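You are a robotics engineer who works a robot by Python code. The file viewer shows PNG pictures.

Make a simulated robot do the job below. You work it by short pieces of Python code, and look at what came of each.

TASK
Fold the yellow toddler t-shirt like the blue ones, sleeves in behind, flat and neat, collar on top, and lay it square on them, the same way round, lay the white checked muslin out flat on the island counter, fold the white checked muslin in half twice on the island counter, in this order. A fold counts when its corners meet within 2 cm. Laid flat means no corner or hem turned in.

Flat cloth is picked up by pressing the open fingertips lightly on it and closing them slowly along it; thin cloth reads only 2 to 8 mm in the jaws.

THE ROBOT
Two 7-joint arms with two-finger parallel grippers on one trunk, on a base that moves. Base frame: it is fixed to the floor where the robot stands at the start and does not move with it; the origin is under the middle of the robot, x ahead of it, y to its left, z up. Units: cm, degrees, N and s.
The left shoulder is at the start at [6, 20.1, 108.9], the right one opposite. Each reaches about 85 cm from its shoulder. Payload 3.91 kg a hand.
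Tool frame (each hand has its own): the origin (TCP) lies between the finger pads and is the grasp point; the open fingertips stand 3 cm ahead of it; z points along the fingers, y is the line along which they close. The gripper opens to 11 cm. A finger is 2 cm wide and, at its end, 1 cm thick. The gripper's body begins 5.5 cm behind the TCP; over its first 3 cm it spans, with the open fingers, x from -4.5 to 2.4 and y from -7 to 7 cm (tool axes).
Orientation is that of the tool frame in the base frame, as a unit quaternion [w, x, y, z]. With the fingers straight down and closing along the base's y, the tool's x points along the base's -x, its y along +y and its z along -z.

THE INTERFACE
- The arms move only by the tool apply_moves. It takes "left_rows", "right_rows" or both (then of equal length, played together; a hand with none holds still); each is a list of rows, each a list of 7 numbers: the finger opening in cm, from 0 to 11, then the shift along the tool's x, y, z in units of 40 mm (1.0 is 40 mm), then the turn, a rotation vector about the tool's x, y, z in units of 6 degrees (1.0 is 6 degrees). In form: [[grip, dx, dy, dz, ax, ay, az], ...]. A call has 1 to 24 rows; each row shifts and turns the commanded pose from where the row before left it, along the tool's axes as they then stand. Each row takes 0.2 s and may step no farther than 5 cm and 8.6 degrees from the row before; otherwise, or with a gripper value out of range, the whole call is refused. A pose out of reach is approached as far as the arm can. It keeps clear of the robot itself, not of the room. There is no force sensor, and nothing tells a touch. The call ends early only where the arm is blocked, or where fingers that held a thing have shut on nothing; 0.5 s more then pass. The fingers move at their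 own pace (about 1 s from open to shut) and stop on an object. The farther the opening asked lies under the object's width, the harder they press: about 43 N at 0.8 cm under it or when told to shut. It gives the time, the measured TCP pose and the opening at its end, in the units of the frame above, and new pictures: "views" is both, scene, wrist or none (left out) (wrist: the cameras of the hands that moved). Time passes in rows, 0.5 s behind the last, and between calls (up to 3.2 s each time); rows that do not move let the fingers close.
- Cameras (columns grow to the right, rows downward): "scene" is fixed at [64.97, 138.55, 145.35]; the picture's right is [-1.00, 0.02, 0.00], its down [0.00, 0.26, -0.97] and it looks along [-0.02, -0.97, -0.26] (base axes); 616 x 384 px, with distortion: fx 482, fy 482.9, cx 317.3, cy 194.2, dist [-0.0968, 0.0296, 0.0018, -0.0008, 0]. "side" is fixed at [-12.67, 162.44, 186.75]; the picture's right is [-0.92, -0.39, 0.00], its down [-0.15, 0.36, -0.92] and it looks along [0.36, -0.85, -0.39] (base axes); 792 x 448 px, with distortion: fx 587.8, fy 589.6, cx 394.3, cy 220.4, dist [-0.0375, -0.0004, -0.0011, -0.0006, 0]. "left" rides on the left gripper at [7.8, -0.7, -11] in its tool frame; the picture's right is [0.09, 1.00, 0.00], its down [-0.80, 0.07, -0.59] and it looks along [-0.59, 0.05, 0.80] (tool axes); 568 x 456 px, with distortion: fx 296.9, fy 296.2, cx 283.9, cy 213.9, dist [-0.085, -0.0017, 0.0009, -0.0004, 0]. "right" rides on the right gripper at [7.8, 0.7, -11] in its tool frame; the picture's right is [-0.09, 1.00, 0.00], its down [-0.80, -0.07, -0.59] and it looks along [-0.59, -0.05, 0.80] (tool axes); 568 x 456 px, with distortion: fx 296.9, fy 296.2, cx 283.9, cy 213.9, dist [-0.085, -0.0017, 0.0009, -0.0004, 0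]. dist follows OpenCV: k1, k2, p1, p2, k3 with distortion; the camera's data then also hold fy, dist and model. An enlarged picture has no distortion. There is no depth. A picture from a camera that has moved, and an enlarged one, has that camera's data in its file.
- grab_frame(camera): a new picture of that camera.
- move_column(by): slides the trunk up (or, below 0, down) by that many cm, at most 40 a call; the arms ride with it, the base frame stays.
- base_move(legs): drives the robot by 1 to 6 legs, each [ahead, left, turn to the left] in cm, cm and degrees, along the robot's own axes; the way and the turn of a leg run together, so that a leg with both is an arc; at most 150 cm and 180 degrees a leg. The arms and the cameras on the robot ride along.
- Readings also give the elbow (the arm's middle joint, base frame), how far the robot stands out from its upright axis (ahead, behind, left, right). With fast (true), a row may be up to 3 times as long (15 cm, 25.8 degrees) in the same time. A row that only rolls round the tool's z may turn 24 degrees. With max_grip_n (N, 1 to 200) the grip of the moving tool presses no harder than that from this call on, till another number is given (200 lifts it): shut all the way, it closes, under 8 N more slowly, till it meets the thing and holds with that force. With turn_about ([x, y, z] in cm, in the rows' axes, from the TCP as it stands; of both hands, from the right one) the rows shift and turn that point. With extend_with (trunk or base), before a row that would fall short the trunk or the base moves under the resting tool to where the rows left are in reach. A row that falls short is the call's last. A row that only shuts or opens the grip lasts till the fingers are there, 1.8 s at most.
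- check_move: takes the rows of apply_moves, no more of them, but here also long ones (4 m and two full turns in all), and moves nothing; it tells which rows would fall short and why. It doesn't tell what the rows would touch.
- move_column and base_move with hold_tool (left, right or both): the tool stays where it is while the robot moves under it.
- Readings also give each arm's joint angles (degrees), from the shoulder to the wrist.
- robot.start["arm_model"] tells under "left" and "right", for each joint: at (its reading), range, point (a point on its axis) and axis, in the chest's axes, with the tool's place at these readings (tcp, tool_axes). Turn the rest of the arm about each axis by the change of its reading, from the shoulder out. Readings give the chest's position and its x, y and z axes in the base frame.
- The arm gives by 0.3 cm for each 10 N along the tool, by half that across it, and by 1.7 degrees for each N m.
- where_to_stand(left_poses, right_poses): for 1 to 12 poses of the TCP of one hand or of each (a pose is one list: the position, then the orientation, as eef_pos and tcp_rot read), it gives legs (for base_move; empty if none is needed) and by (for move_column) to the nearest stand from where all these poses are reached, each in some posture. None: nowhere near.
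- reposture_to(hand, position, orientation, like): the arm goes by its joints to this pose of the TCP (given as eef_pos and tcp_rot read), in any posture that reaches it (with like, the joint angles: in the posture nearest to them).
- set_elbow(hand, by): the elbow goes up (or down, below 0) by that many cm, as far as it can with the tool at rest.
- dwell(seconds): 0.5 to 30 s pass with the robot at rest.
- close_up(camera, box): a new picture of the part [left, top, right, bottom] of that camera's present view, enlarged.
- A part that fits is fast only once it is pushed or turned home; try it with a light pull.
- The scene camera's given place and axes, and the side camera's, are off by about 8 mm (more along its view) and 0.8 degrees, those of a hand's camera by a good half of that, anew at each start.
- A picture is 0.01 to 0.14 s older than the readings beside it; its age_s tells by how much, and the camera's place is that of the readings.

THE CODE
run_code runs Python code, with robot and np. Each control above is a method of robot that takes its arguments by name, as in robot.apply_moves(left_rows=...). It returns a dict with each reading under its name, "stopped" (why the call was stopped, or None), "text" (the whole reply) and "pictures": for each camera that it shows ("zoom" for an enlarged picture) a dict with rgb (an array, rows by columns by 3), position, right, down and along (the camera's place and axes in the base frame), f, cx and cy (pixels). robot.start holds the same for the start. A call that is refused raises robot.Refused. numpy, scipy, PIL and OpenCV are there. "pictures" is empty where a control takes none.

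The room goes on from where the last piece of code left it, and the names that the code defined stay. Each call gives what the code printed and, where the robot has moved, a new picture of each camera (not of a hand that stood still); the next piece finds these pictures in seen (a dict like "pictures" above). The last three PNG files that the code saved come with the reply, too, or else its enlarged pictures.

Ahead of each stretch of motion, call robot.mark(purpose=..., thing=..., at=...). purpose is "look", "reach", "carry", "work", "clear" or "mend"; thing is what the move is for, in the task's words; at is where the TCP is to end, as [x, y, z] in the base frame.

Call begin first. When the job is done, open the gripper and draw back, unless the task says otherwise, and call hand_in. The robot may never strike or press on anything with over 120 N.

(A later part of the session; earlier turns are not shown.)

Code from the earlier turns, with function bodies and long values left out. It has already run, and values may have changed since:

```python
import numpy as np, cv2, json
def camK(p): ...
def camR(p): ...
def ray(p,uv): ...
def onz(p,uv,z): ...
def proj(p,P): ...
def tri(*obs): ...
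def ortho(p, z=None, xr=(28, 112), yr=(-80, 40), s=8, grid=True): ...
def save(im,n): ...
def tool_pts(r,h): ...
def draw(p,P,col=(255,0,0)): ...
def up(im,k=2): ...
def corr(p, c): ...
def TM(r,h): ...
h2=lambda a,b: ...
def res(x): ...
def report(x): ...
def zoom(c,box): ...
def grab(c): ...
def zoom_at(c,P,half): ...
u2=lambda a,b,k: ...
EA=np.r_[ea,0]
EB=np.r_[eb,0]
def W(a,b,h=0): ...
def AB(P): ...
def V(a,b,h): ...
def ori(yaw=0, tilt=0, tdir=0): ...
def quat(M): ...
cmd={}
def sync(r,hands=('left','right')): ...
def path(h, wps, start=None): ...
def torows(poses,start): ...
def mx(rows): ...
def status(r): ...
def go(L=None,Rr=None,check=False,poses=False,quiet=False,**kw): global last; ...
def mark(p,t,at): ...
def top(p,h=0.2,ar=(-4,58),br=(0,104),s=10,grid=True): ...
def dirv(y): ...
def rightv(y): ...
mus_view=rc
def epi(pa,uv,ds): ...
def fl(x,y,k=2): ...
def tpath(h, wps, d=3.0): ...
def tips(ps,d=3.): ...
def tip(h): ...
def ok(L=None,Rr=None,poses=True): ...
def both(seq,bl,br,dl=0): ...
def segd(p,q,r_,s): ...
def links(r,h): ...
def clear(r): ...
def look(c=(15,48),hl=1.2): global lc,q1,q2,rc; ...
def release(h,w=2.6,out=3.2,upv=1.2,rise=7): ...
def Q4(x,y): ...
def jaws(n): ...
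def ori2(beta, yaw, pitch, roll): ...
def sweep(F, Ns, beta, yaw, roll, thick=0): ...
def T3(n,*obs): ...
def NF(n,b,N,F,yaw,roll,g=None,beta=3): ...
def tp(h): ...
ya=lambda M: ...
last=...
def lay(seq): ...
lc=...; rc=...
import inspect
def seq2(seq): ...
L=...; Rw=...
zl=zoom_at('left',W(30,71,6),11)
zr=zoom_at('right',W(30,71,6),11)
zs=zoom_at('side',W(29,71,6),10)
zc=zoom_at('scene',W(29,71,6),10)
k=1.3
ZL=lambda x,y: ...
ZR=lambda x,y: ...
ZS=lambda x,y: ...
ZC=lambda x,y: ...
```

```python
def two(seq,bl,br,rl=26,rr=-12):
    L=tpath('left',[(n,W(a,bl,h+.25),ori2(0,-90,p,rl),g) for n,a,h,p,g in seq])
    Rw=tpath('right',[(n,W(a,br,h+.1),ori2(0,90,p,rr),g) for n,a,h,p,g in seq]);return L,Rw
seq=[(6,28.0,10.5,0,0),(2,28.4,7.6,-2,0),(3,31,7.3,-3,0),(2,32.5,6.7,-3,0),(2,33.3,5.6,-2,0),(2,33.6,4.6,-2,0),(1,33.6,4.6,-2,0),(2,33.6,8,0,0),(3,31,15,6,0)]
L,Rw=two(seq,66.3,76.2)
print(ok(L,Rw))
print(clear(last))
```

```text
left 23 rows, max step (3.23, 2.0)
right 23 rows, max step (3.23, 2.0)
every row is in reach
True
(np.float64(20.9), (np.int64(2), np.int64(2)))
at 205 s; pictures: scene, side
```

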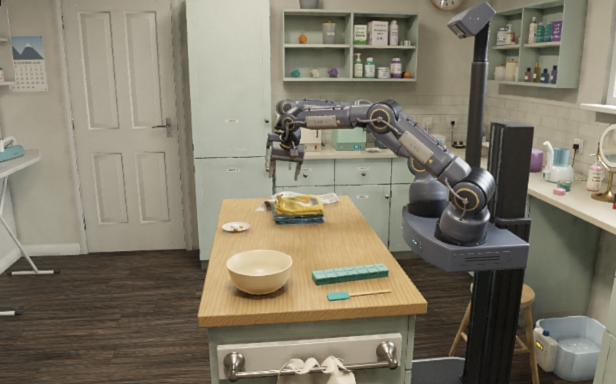

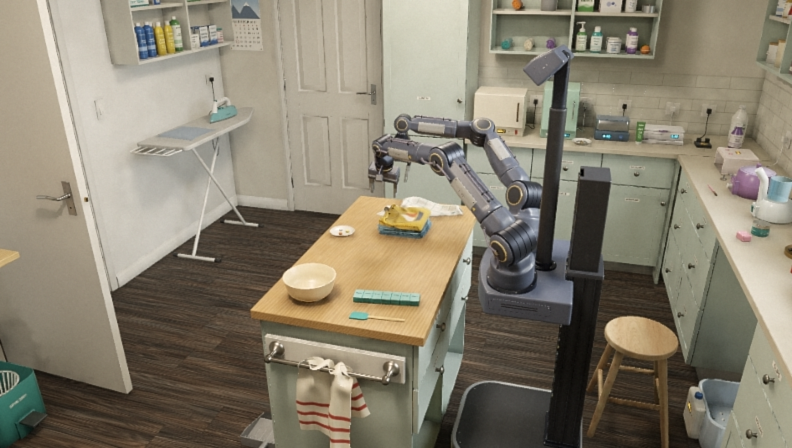

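```python
L,Rw=two(seq[:6],66.3,76.2)
mark('work','yellow toddler t-shirt',Rw[-1][0])
r=go(L,Rw,poses=True)
def look2(c=(27,71,5),hc=11):
    global zs,zc,lc,rc
    zs=zoom_at('side',W(*c),hc);zc=zoom_at('scene',W(*c),hc);lc=grab('left');rc=grab('right')
    save(np.vstack([up(zs['rgb'],1.3),cv2.resize(zc['rgb'],(1030,642))]),'a.png')
look2()
save(np.hstack([up(lc['rgb'],1.3),up(rc['rgb'],1.3)]),'b.png')
```

```text
left ab [33.8  65.14  8.11] err [0.1  0.16 0.57] ang 0.5 w 0.0 q [-30, 88, -7, 17, 14, 74, -63] elb [ 8. 40. 29.]
right ab [33.53 76.85  7.97] err [-0.17  0.02  0.34] ang 0.4 w 0.0 q [33, 63, 53, 52, -53, 85, -83] elb [ 3. 85. 31.]
t 209.1 stopped None chest z 110.9
at 209 s; pictures: scene, right, left, side, a.png, b.png
```

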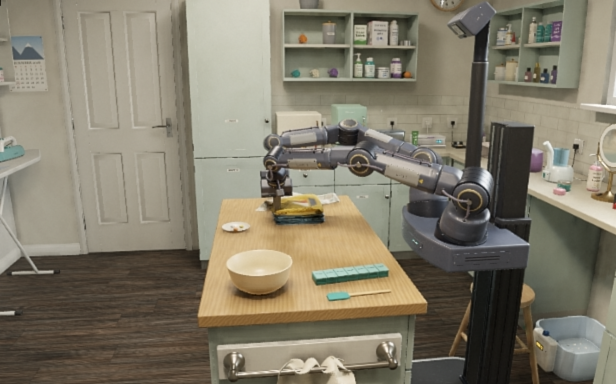

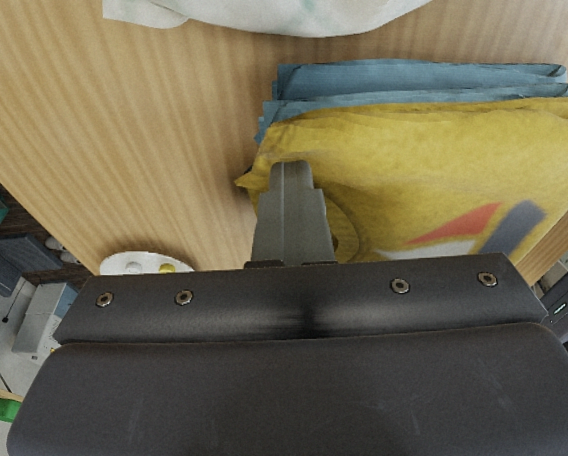

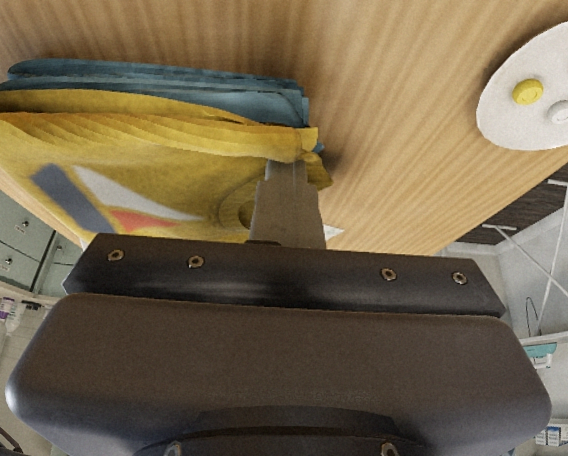

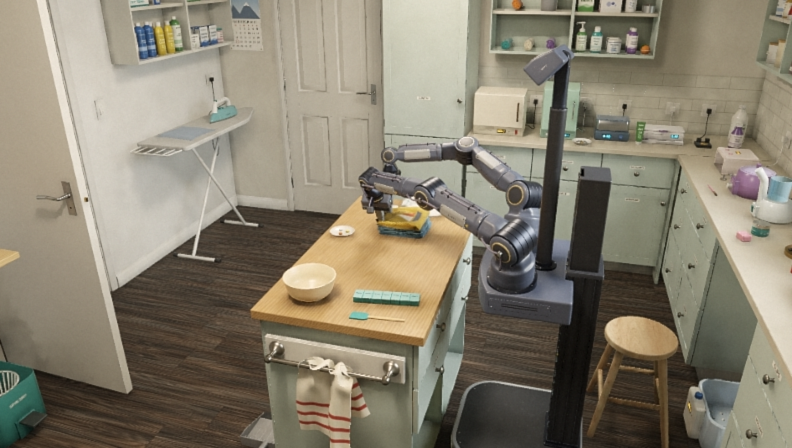

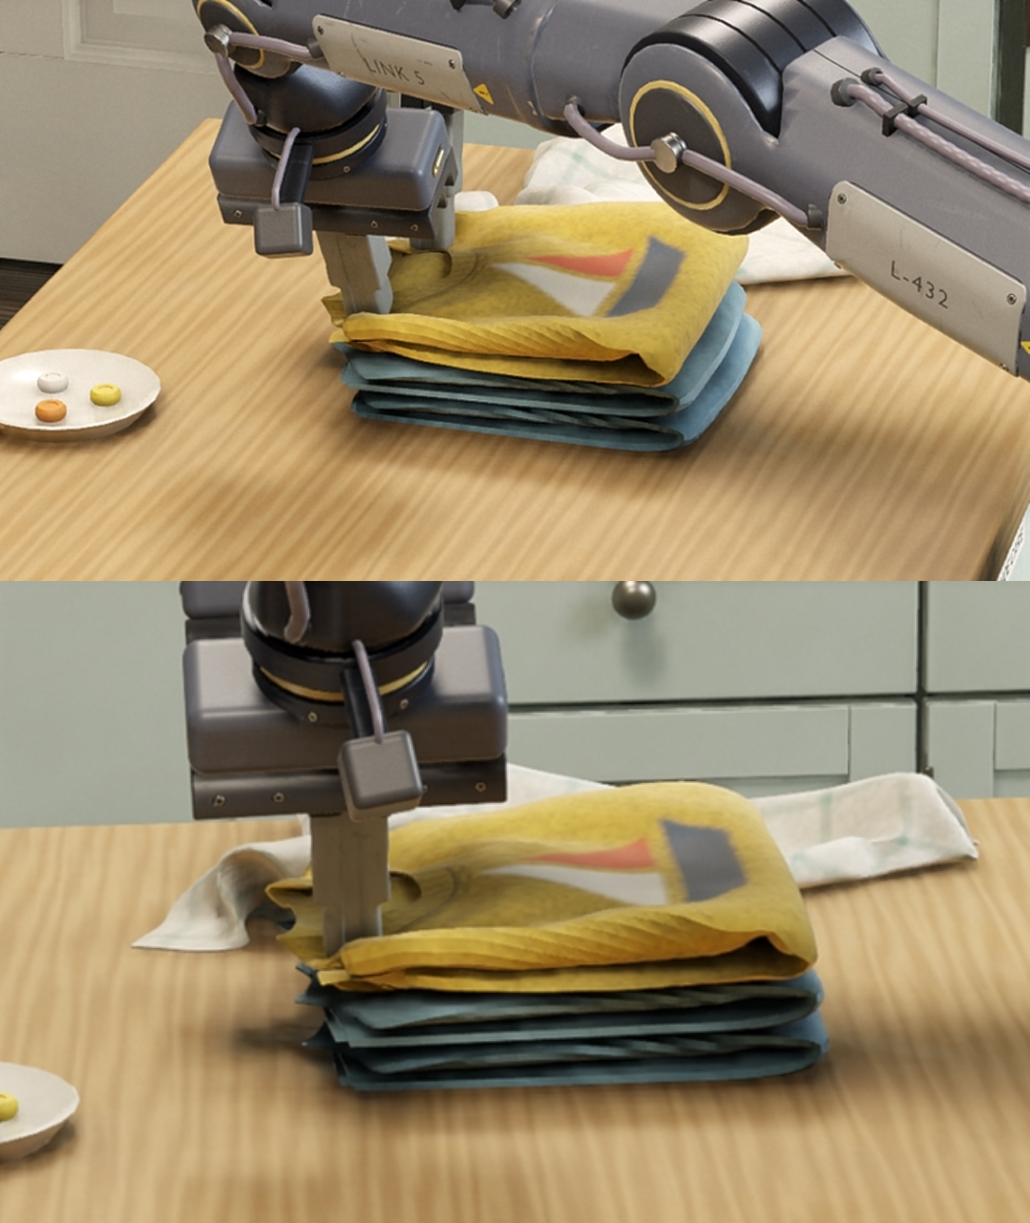

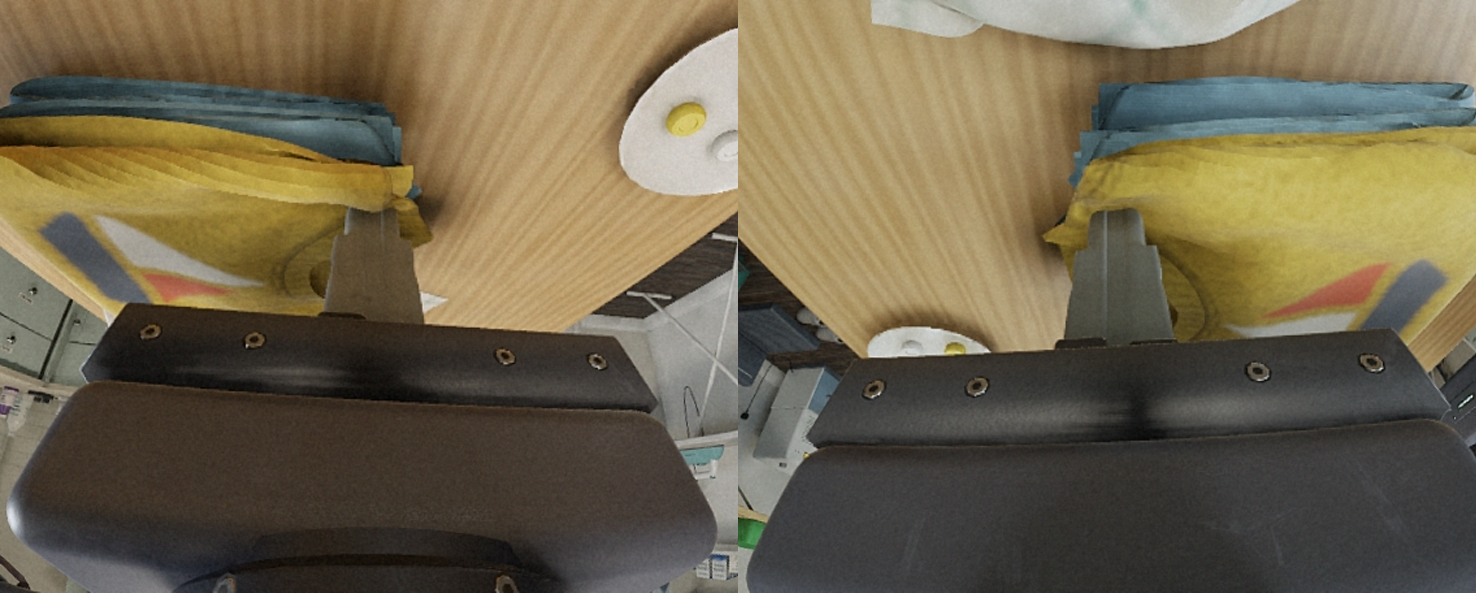

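```python
L,Rw=two([(2,33.6,8.5,0,0),(4,24,13,4,0)],66.3,76.2)
mark('reach','yellow toddler t-shirt',Rw[-1][0])
r=go(L,Rw,poses=True)
look2()
zl=zoom_at('left',W(26,71,6),13);zr=zoom_at('right',W(26,71,6),13)
save(np.hstack([up(zl['rgb'],1.3),up(zr['rgb'],1.3)]),'b.png')
save(np.hstack([top(lc,6,(10,42),(57,87),22),top(rc,6,(10,42),(57,87),22)]),'c.png')
```

```text
left ab [23.89 65.1  16.06] err [0.08 0.11 0.12] ang 0.4 w 0.0 q [-43, 60, -10, 63, 14, 52, -62] elb [-0. 37. 45.]
right ab [23.74 76.84 16.05] err [-0.05  0.01  0.02] ang 0.3 w 0.0 q [51, 41, 62, 83, -46, 76, -76] elb [-8. 90. 40.]
t 210.9 stopped None chest z 110.84
at 211 s; pictures: scene, right, left, side, a.png, b.png, c.png
```

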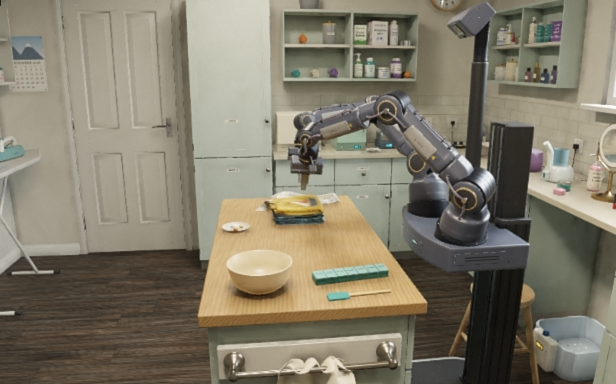

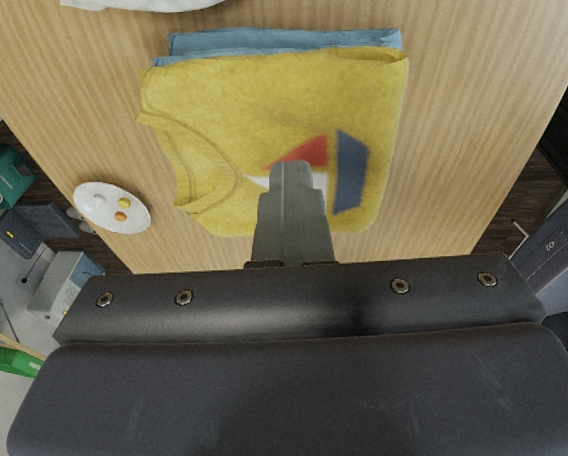

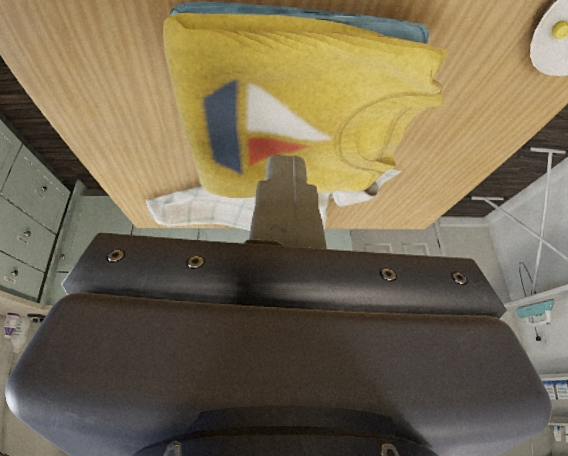

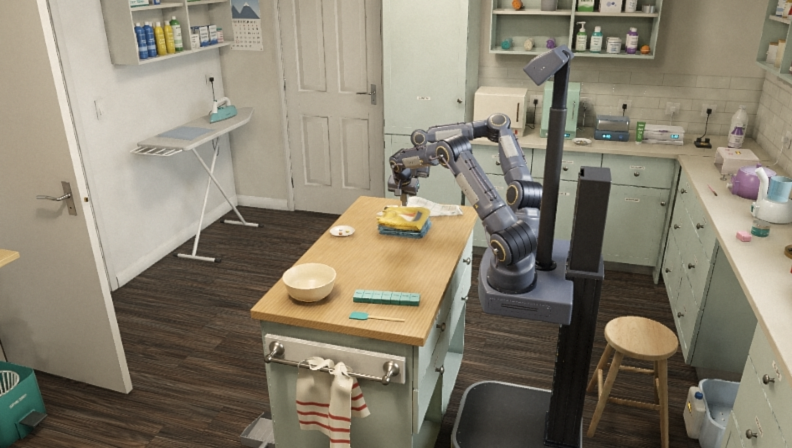

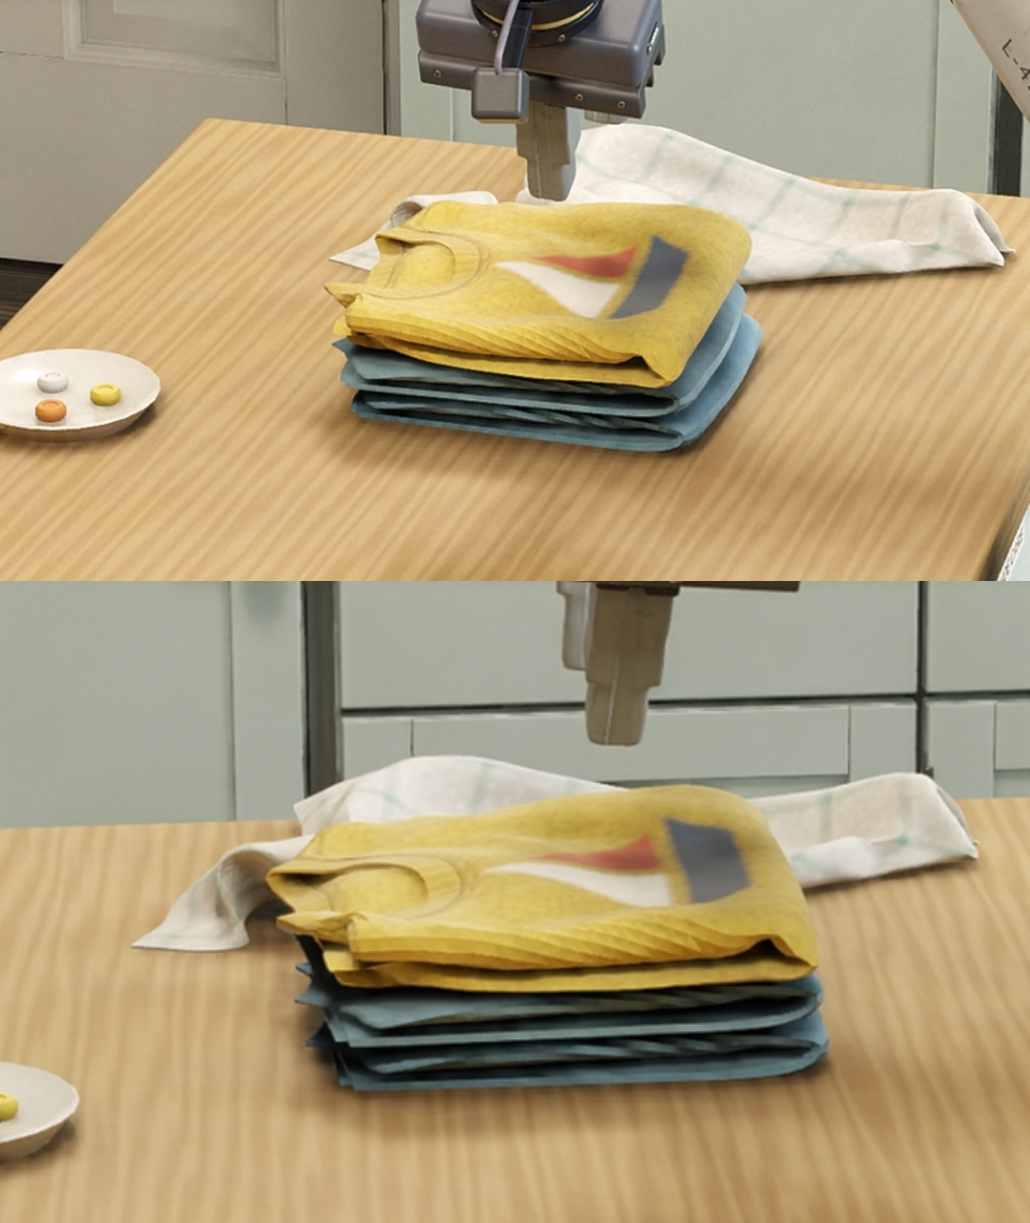

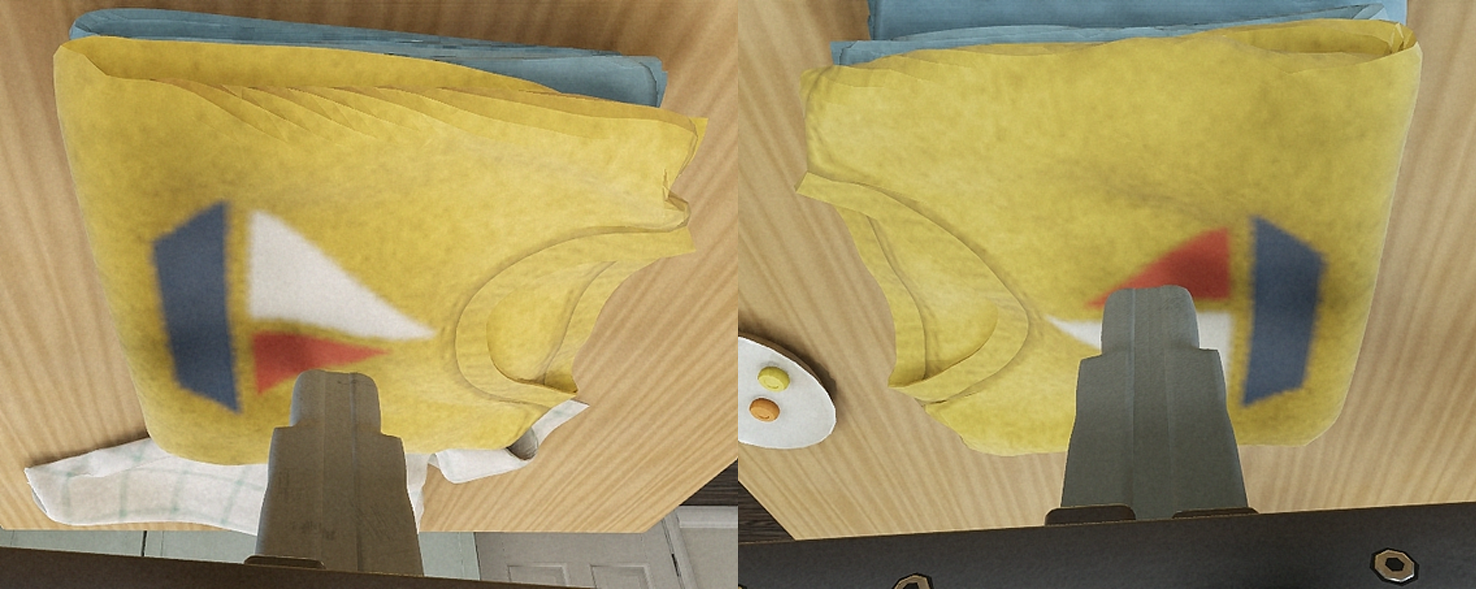

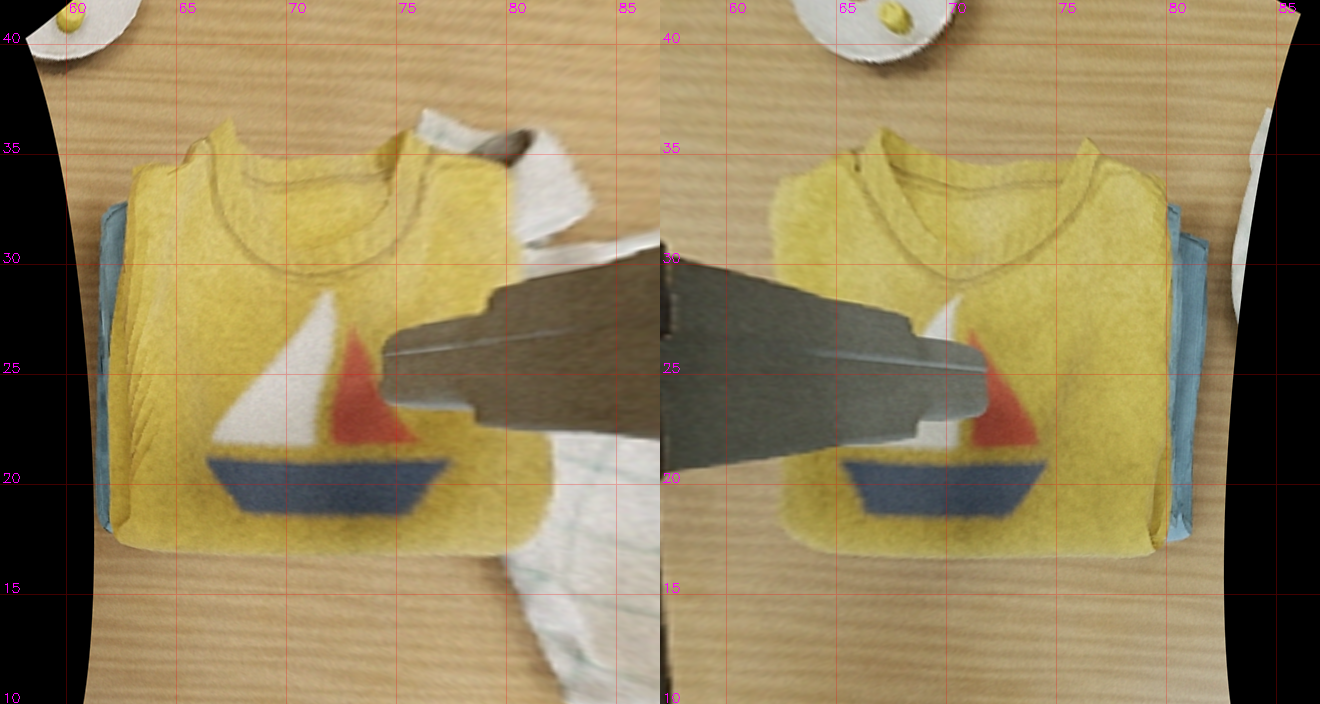

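```python
L,Rw=two([(3,22,9,0,5),(3,22,5.1,0,5),(2,22,5.1,0,5),(2,22,8.5,0,5),(2,22,13,2,5)],65.3,77.3,rl=20,rr=-8)
mark('work','yellow toddler t-shirt',Rw[5][0])
r=go(L[:8],Rw[:8],poses=True)
look2();save(np.vstack([up(zs['rgb'],1.3),cv2.resize(zc['rgb'],(1030,642))]),'c.png')
mark('clear','yellow toddler t-shirt',Rw[-1][0])
r=go(L[8:],Rw[8:],poses=True)
look2()
zl=zoom_at('left',W(26,71,6),13);zr=zoom_at('right',W(26,71,6),13)
save(np.hstack([up(zl['rgb'],1.3),up(zr['rgb'],1.3)]),'b.png')
```

```text
left ab [22.16 64.36  8.43] err [0.16 0.09 0.26] ang 0.3 w 4.96 q [-42, 66, -10, 65, 12, 50, -60] elb [ 1. 39. 42.]
right ab [21.94 77.72  8.36] err [-0.06 -0.    0.19] ang 0.4 w 4.96 q [51, 46, 56, 88, -53, 71, -73] elb [-6. 90. 38.]
t 212.5 stopped None chest z 110.83
left ab [22.06 64.35 16.26] err [0.16 0.08 0.19] ang 0.3 w 4.96 q [-46, 59, -13, 62, 12, 58, -58] elb [-2. 38. 46.]
right ab [21.83 77.72 16.1 ] err [-0.07  0.01  0.03] ang 0.3 w 4.96 q [52, 39, 62, 86, -47, 77, -74] elb [-9. 89. 41.]
t 213.8 stopped None chest z 110.83
at 214 s; pictures: scene, right, left, side, c.png, a.png, b.png
```

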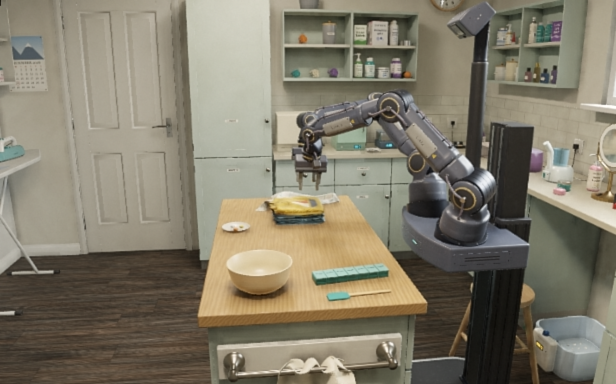

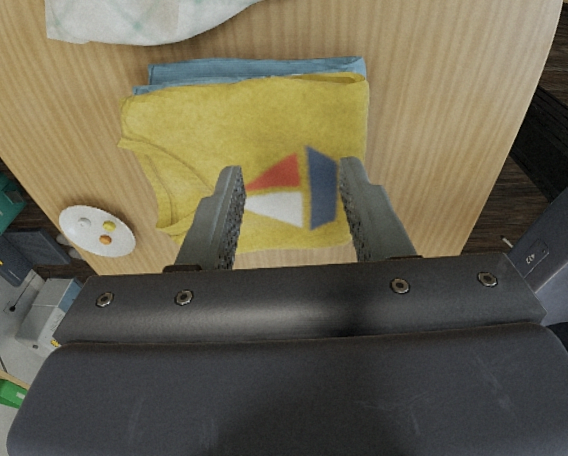

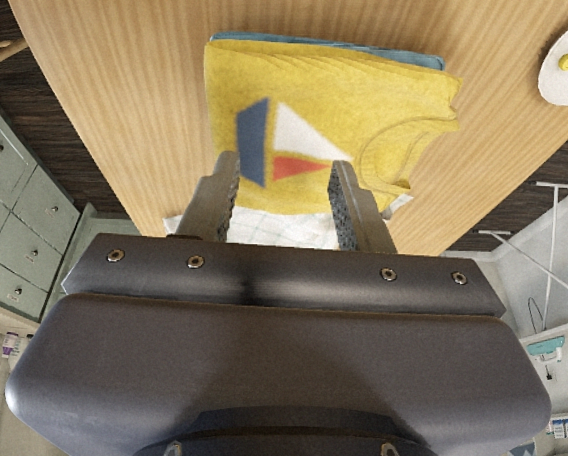

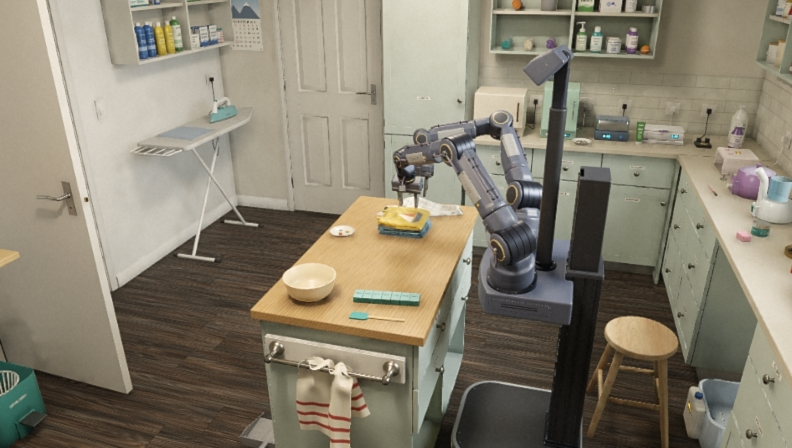

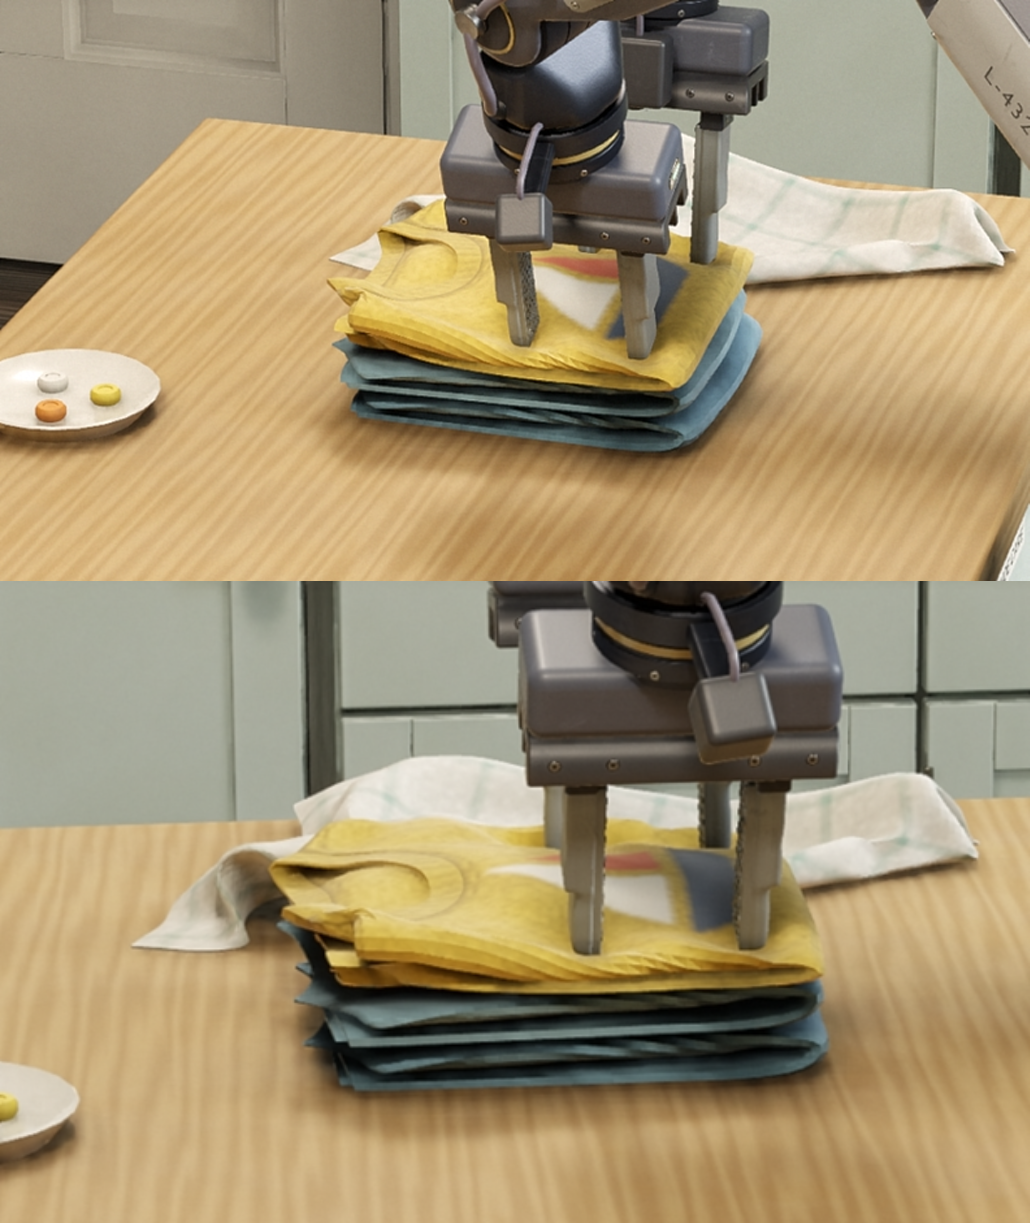

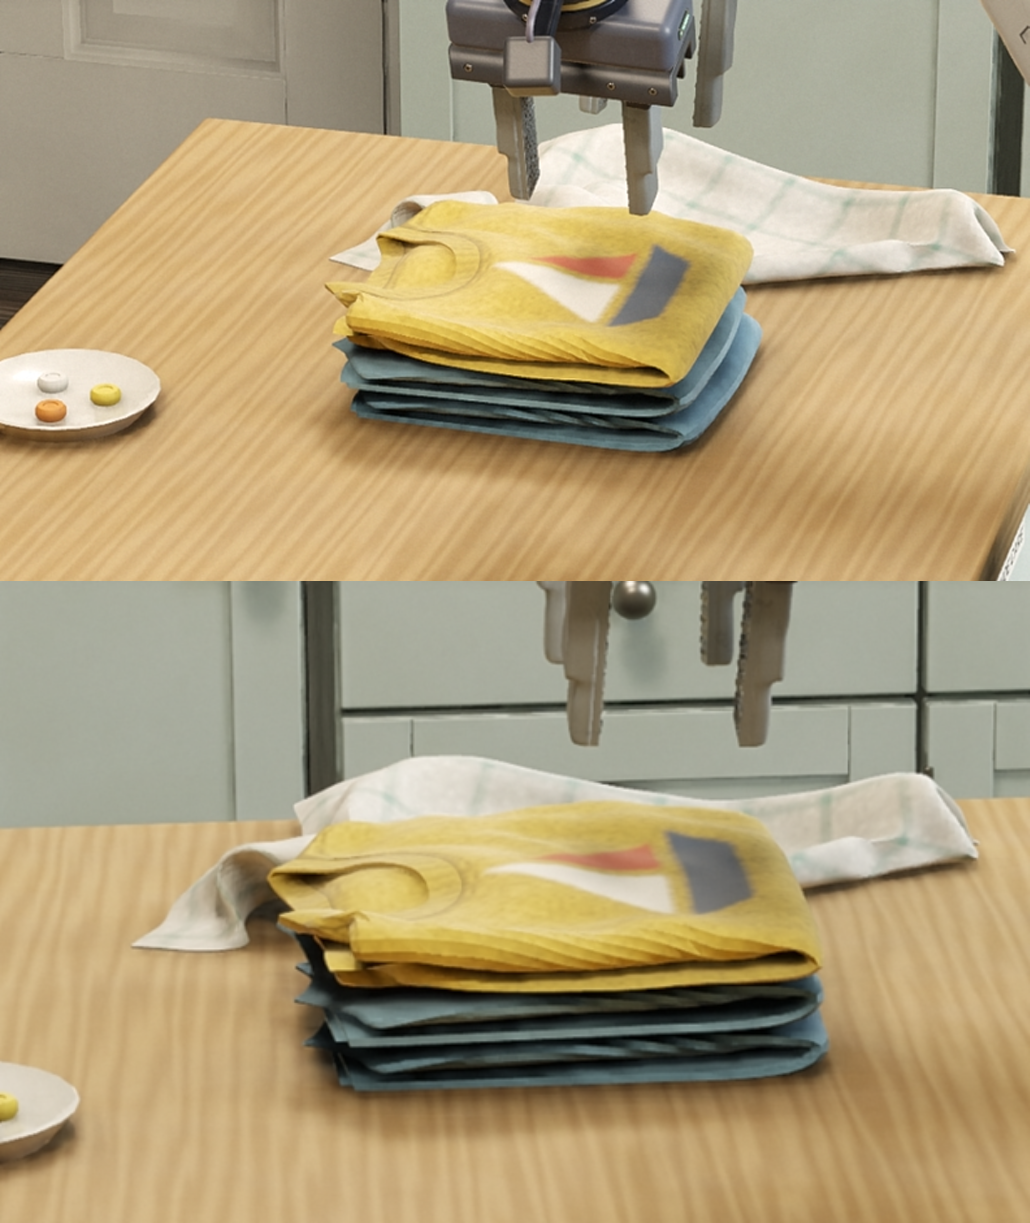

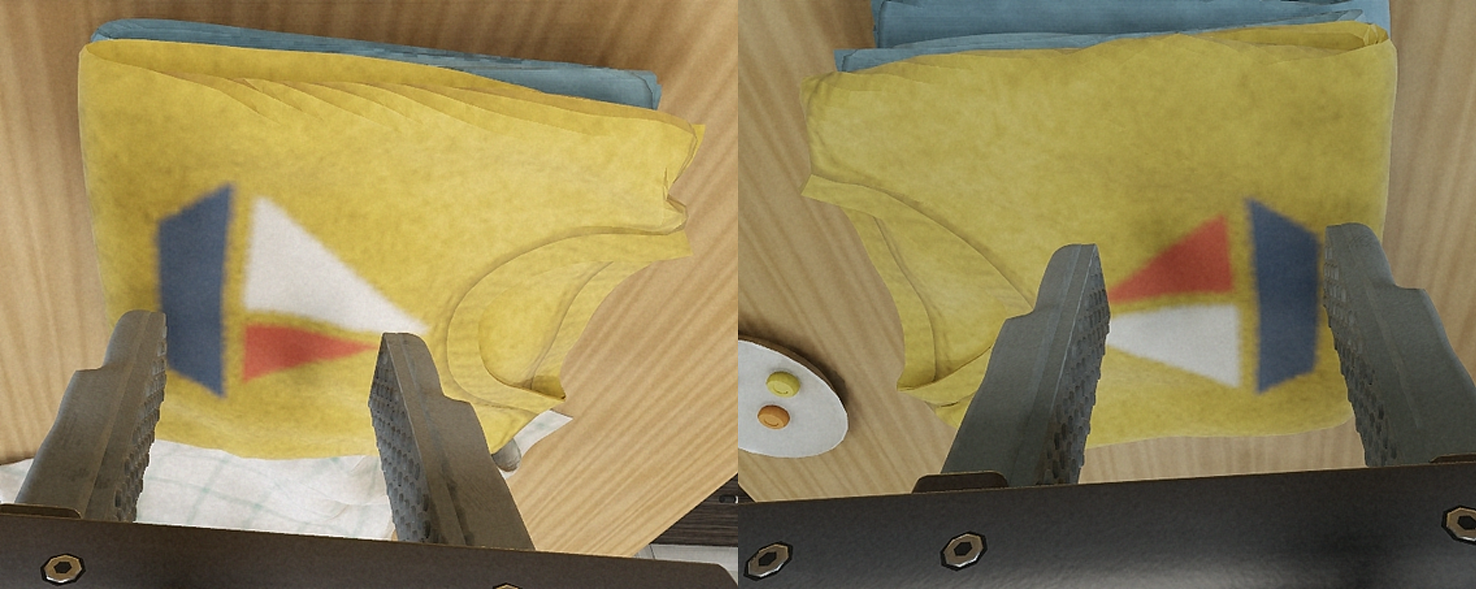

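```python
zs=zoom_at('side',W(22,93,2),15);zc=zoom_at('scene',W(22,93,2),16);lc=grab('left');rc=grab('right')
save(np.vstack([up(zs['rgb'],1.3),cv2.resize(zc['rgb'],(1030,642))]),'a.png')
save(np.hstack([top(lc,2,(0,46),(76,106),16),top(rc,2,(0,46),(76,106),16)]),'c.png')
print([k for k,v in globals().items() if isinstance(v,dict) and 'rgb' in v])
```

```text
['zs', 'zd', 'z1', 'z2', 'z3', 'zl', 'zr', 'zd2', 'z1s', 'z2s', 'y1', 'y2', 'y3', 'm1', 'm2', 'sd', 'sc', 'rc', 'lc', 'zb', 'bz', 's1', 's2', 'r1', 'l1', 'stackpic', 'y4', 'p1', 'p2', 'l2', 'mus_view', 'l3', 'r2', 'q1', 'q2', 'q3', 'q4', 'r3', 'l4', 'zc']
at 214 s; pictures: a.png, c.png
```

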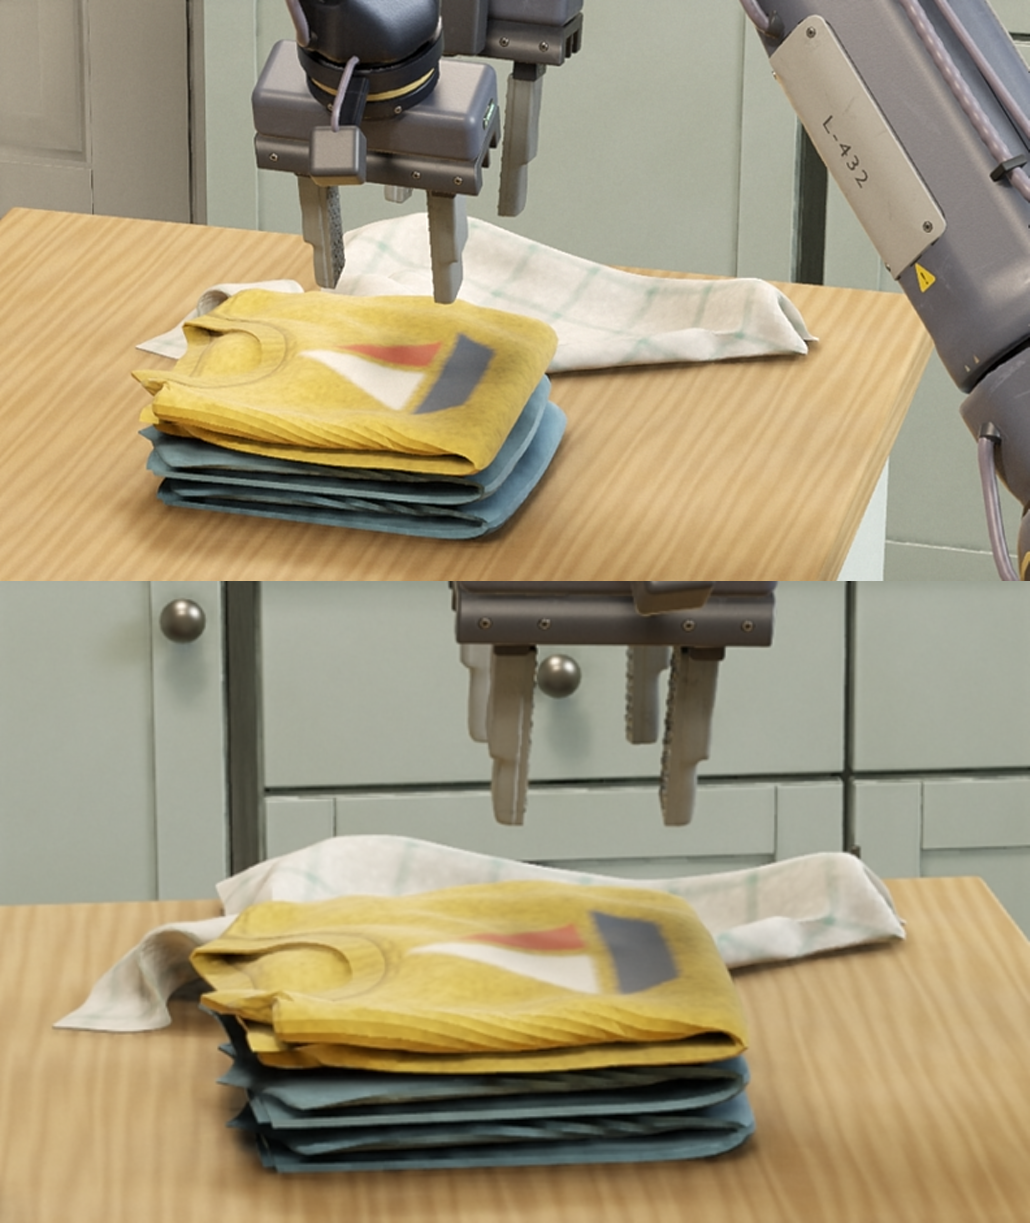

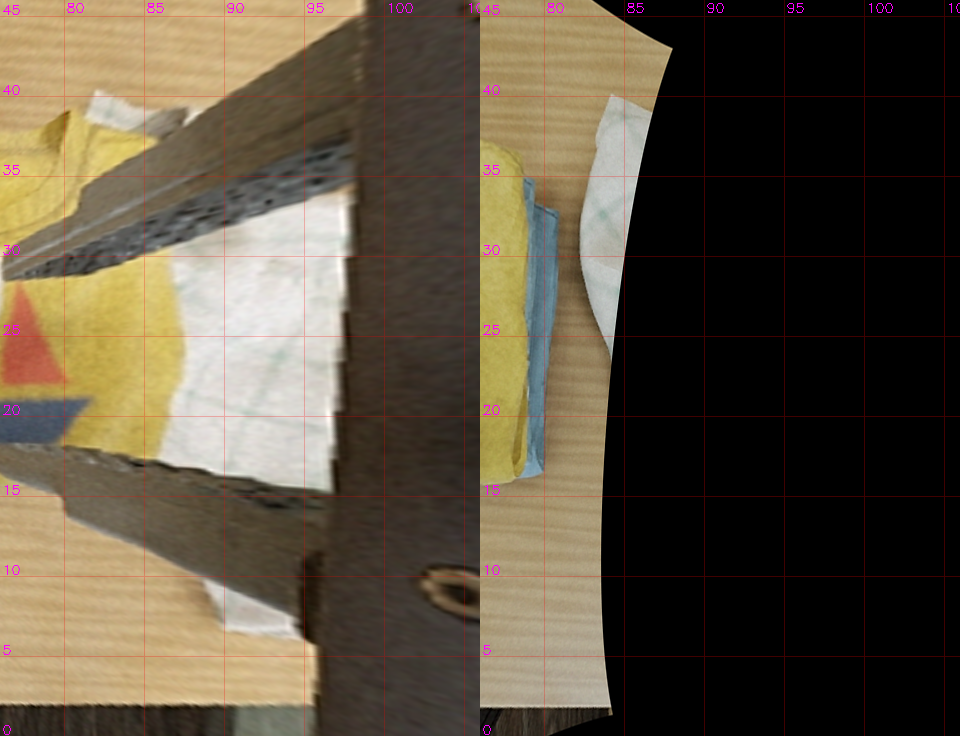

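```python
save(up(mus_view['rgb'],2),'b.png')
save(top(mus_view,1.5,(0,46),(76,108),20),'c.png')
print(AB(mus_view['position']))
for n in ('l2','l3','r2','r3','l4','r1','p1','p2','m1','m2'):
    print(n,AB(globals()[n]['position']),np.round([globals()[n]['along']@EA,globals()[n]['along']@EB,globals()[n]['along'][2]],2))
```

```text
[ 7.56 93.44 34.64]
l2 [ 6.94 49.44 22.41] [ 0.07  0.59 -0.8 ]
l3 [-6.27 33.3  12.09] [ 0.43  0.74 -0.51]
r2 [14.29 56.19 24.77] [ 0.75 -0.54  0.39]
r3 [-5.1  66.82 12.3 ] [ 0.39 -0.72 -0.58]
l4 [-0.71 32.9  21.7 ] [ 0.49  0.65 -0.58]
r1 [ 2.51 67.73 46.56] [ 0.59  0.05 -0.81]
p1 [ -33.07 -138.01   98.09] [ 0.26  0.88 -0.4 ]
p2 [  41.21 -103.8    56.42] [-0.13  0.96 -0.26]
m1 [ -33.07 -138.01   98.09] [ 0.26  0.88 -0.4 ]
m2 [  41.21 -103.8    56.42] [-0.13  0.96 -0.26]
at 214 s; pictures: b.png, c.png
```

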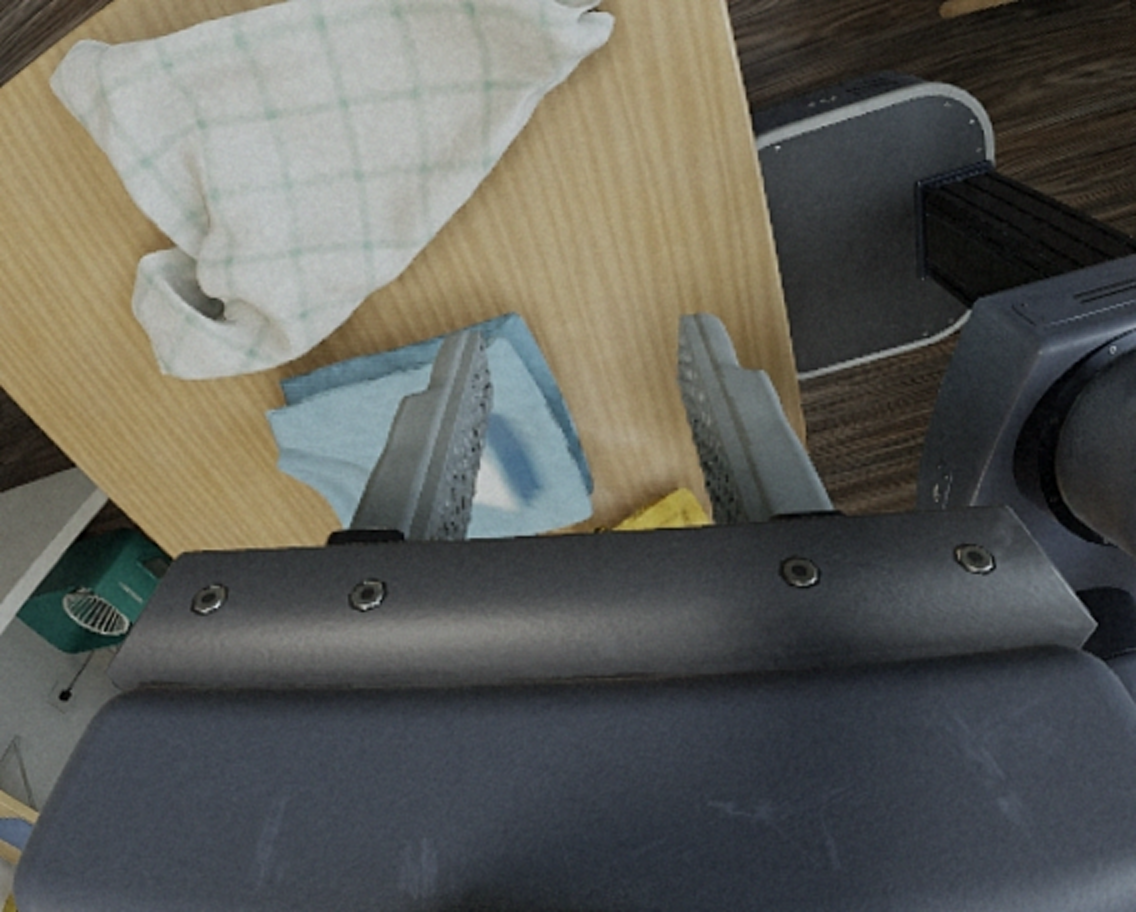

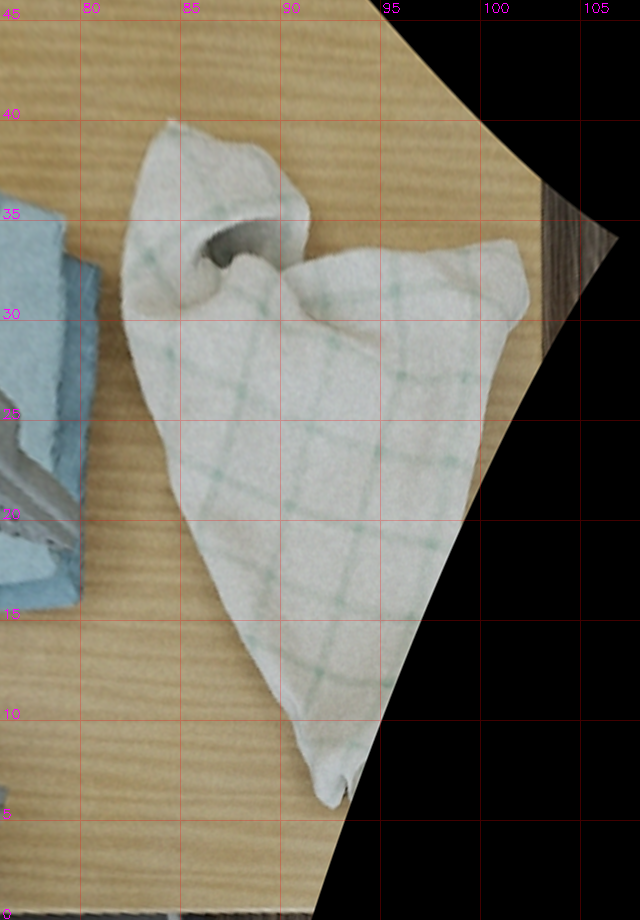

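```python
Rw=tpath('right',[(9,W(31,99,12),ori2(0,90,6,12),4.5)])
L=tpath('left',[(9,W(16,44,20),ori2(0,-90,10,62),5)])
if ok(L,Rw):
    mark('reach','white checked muslin',Rw[-1][0])
    r=go(L,Rw,poses=True)
    look2((28,96,2),12)
    zr=zoom_at('right',W(30,97,2),9)
    save(up(zr['rgb'],2),'b.png')
    save(top(rc,2,(10,46),(76,108),22),'c.png')
```

```text
left 9 rows, max step (3.97, 4.75)
right 9 rows, max step (3.79, 2.27)
every row is in reach
left ab [15.84 41.47 21.44] err [0.08 0.12 0.05] ang 0.2 w 4.96 q [11, 25, 17, 112, 50, 47, -129] elb [-8. 11. 50.]
right ab [30.61 98.39 14.9 ] err [-0.08  0.02 -0.02] ang 0.3 w 4.66 q [44, 52, 50, 48, -68, 81, -98] elb [-3. 89. 36.]
t 216.7 stopped None chest z 110.86
at 217 s; pictures: scene, right, left, side, a.png, b.png, c.png
```

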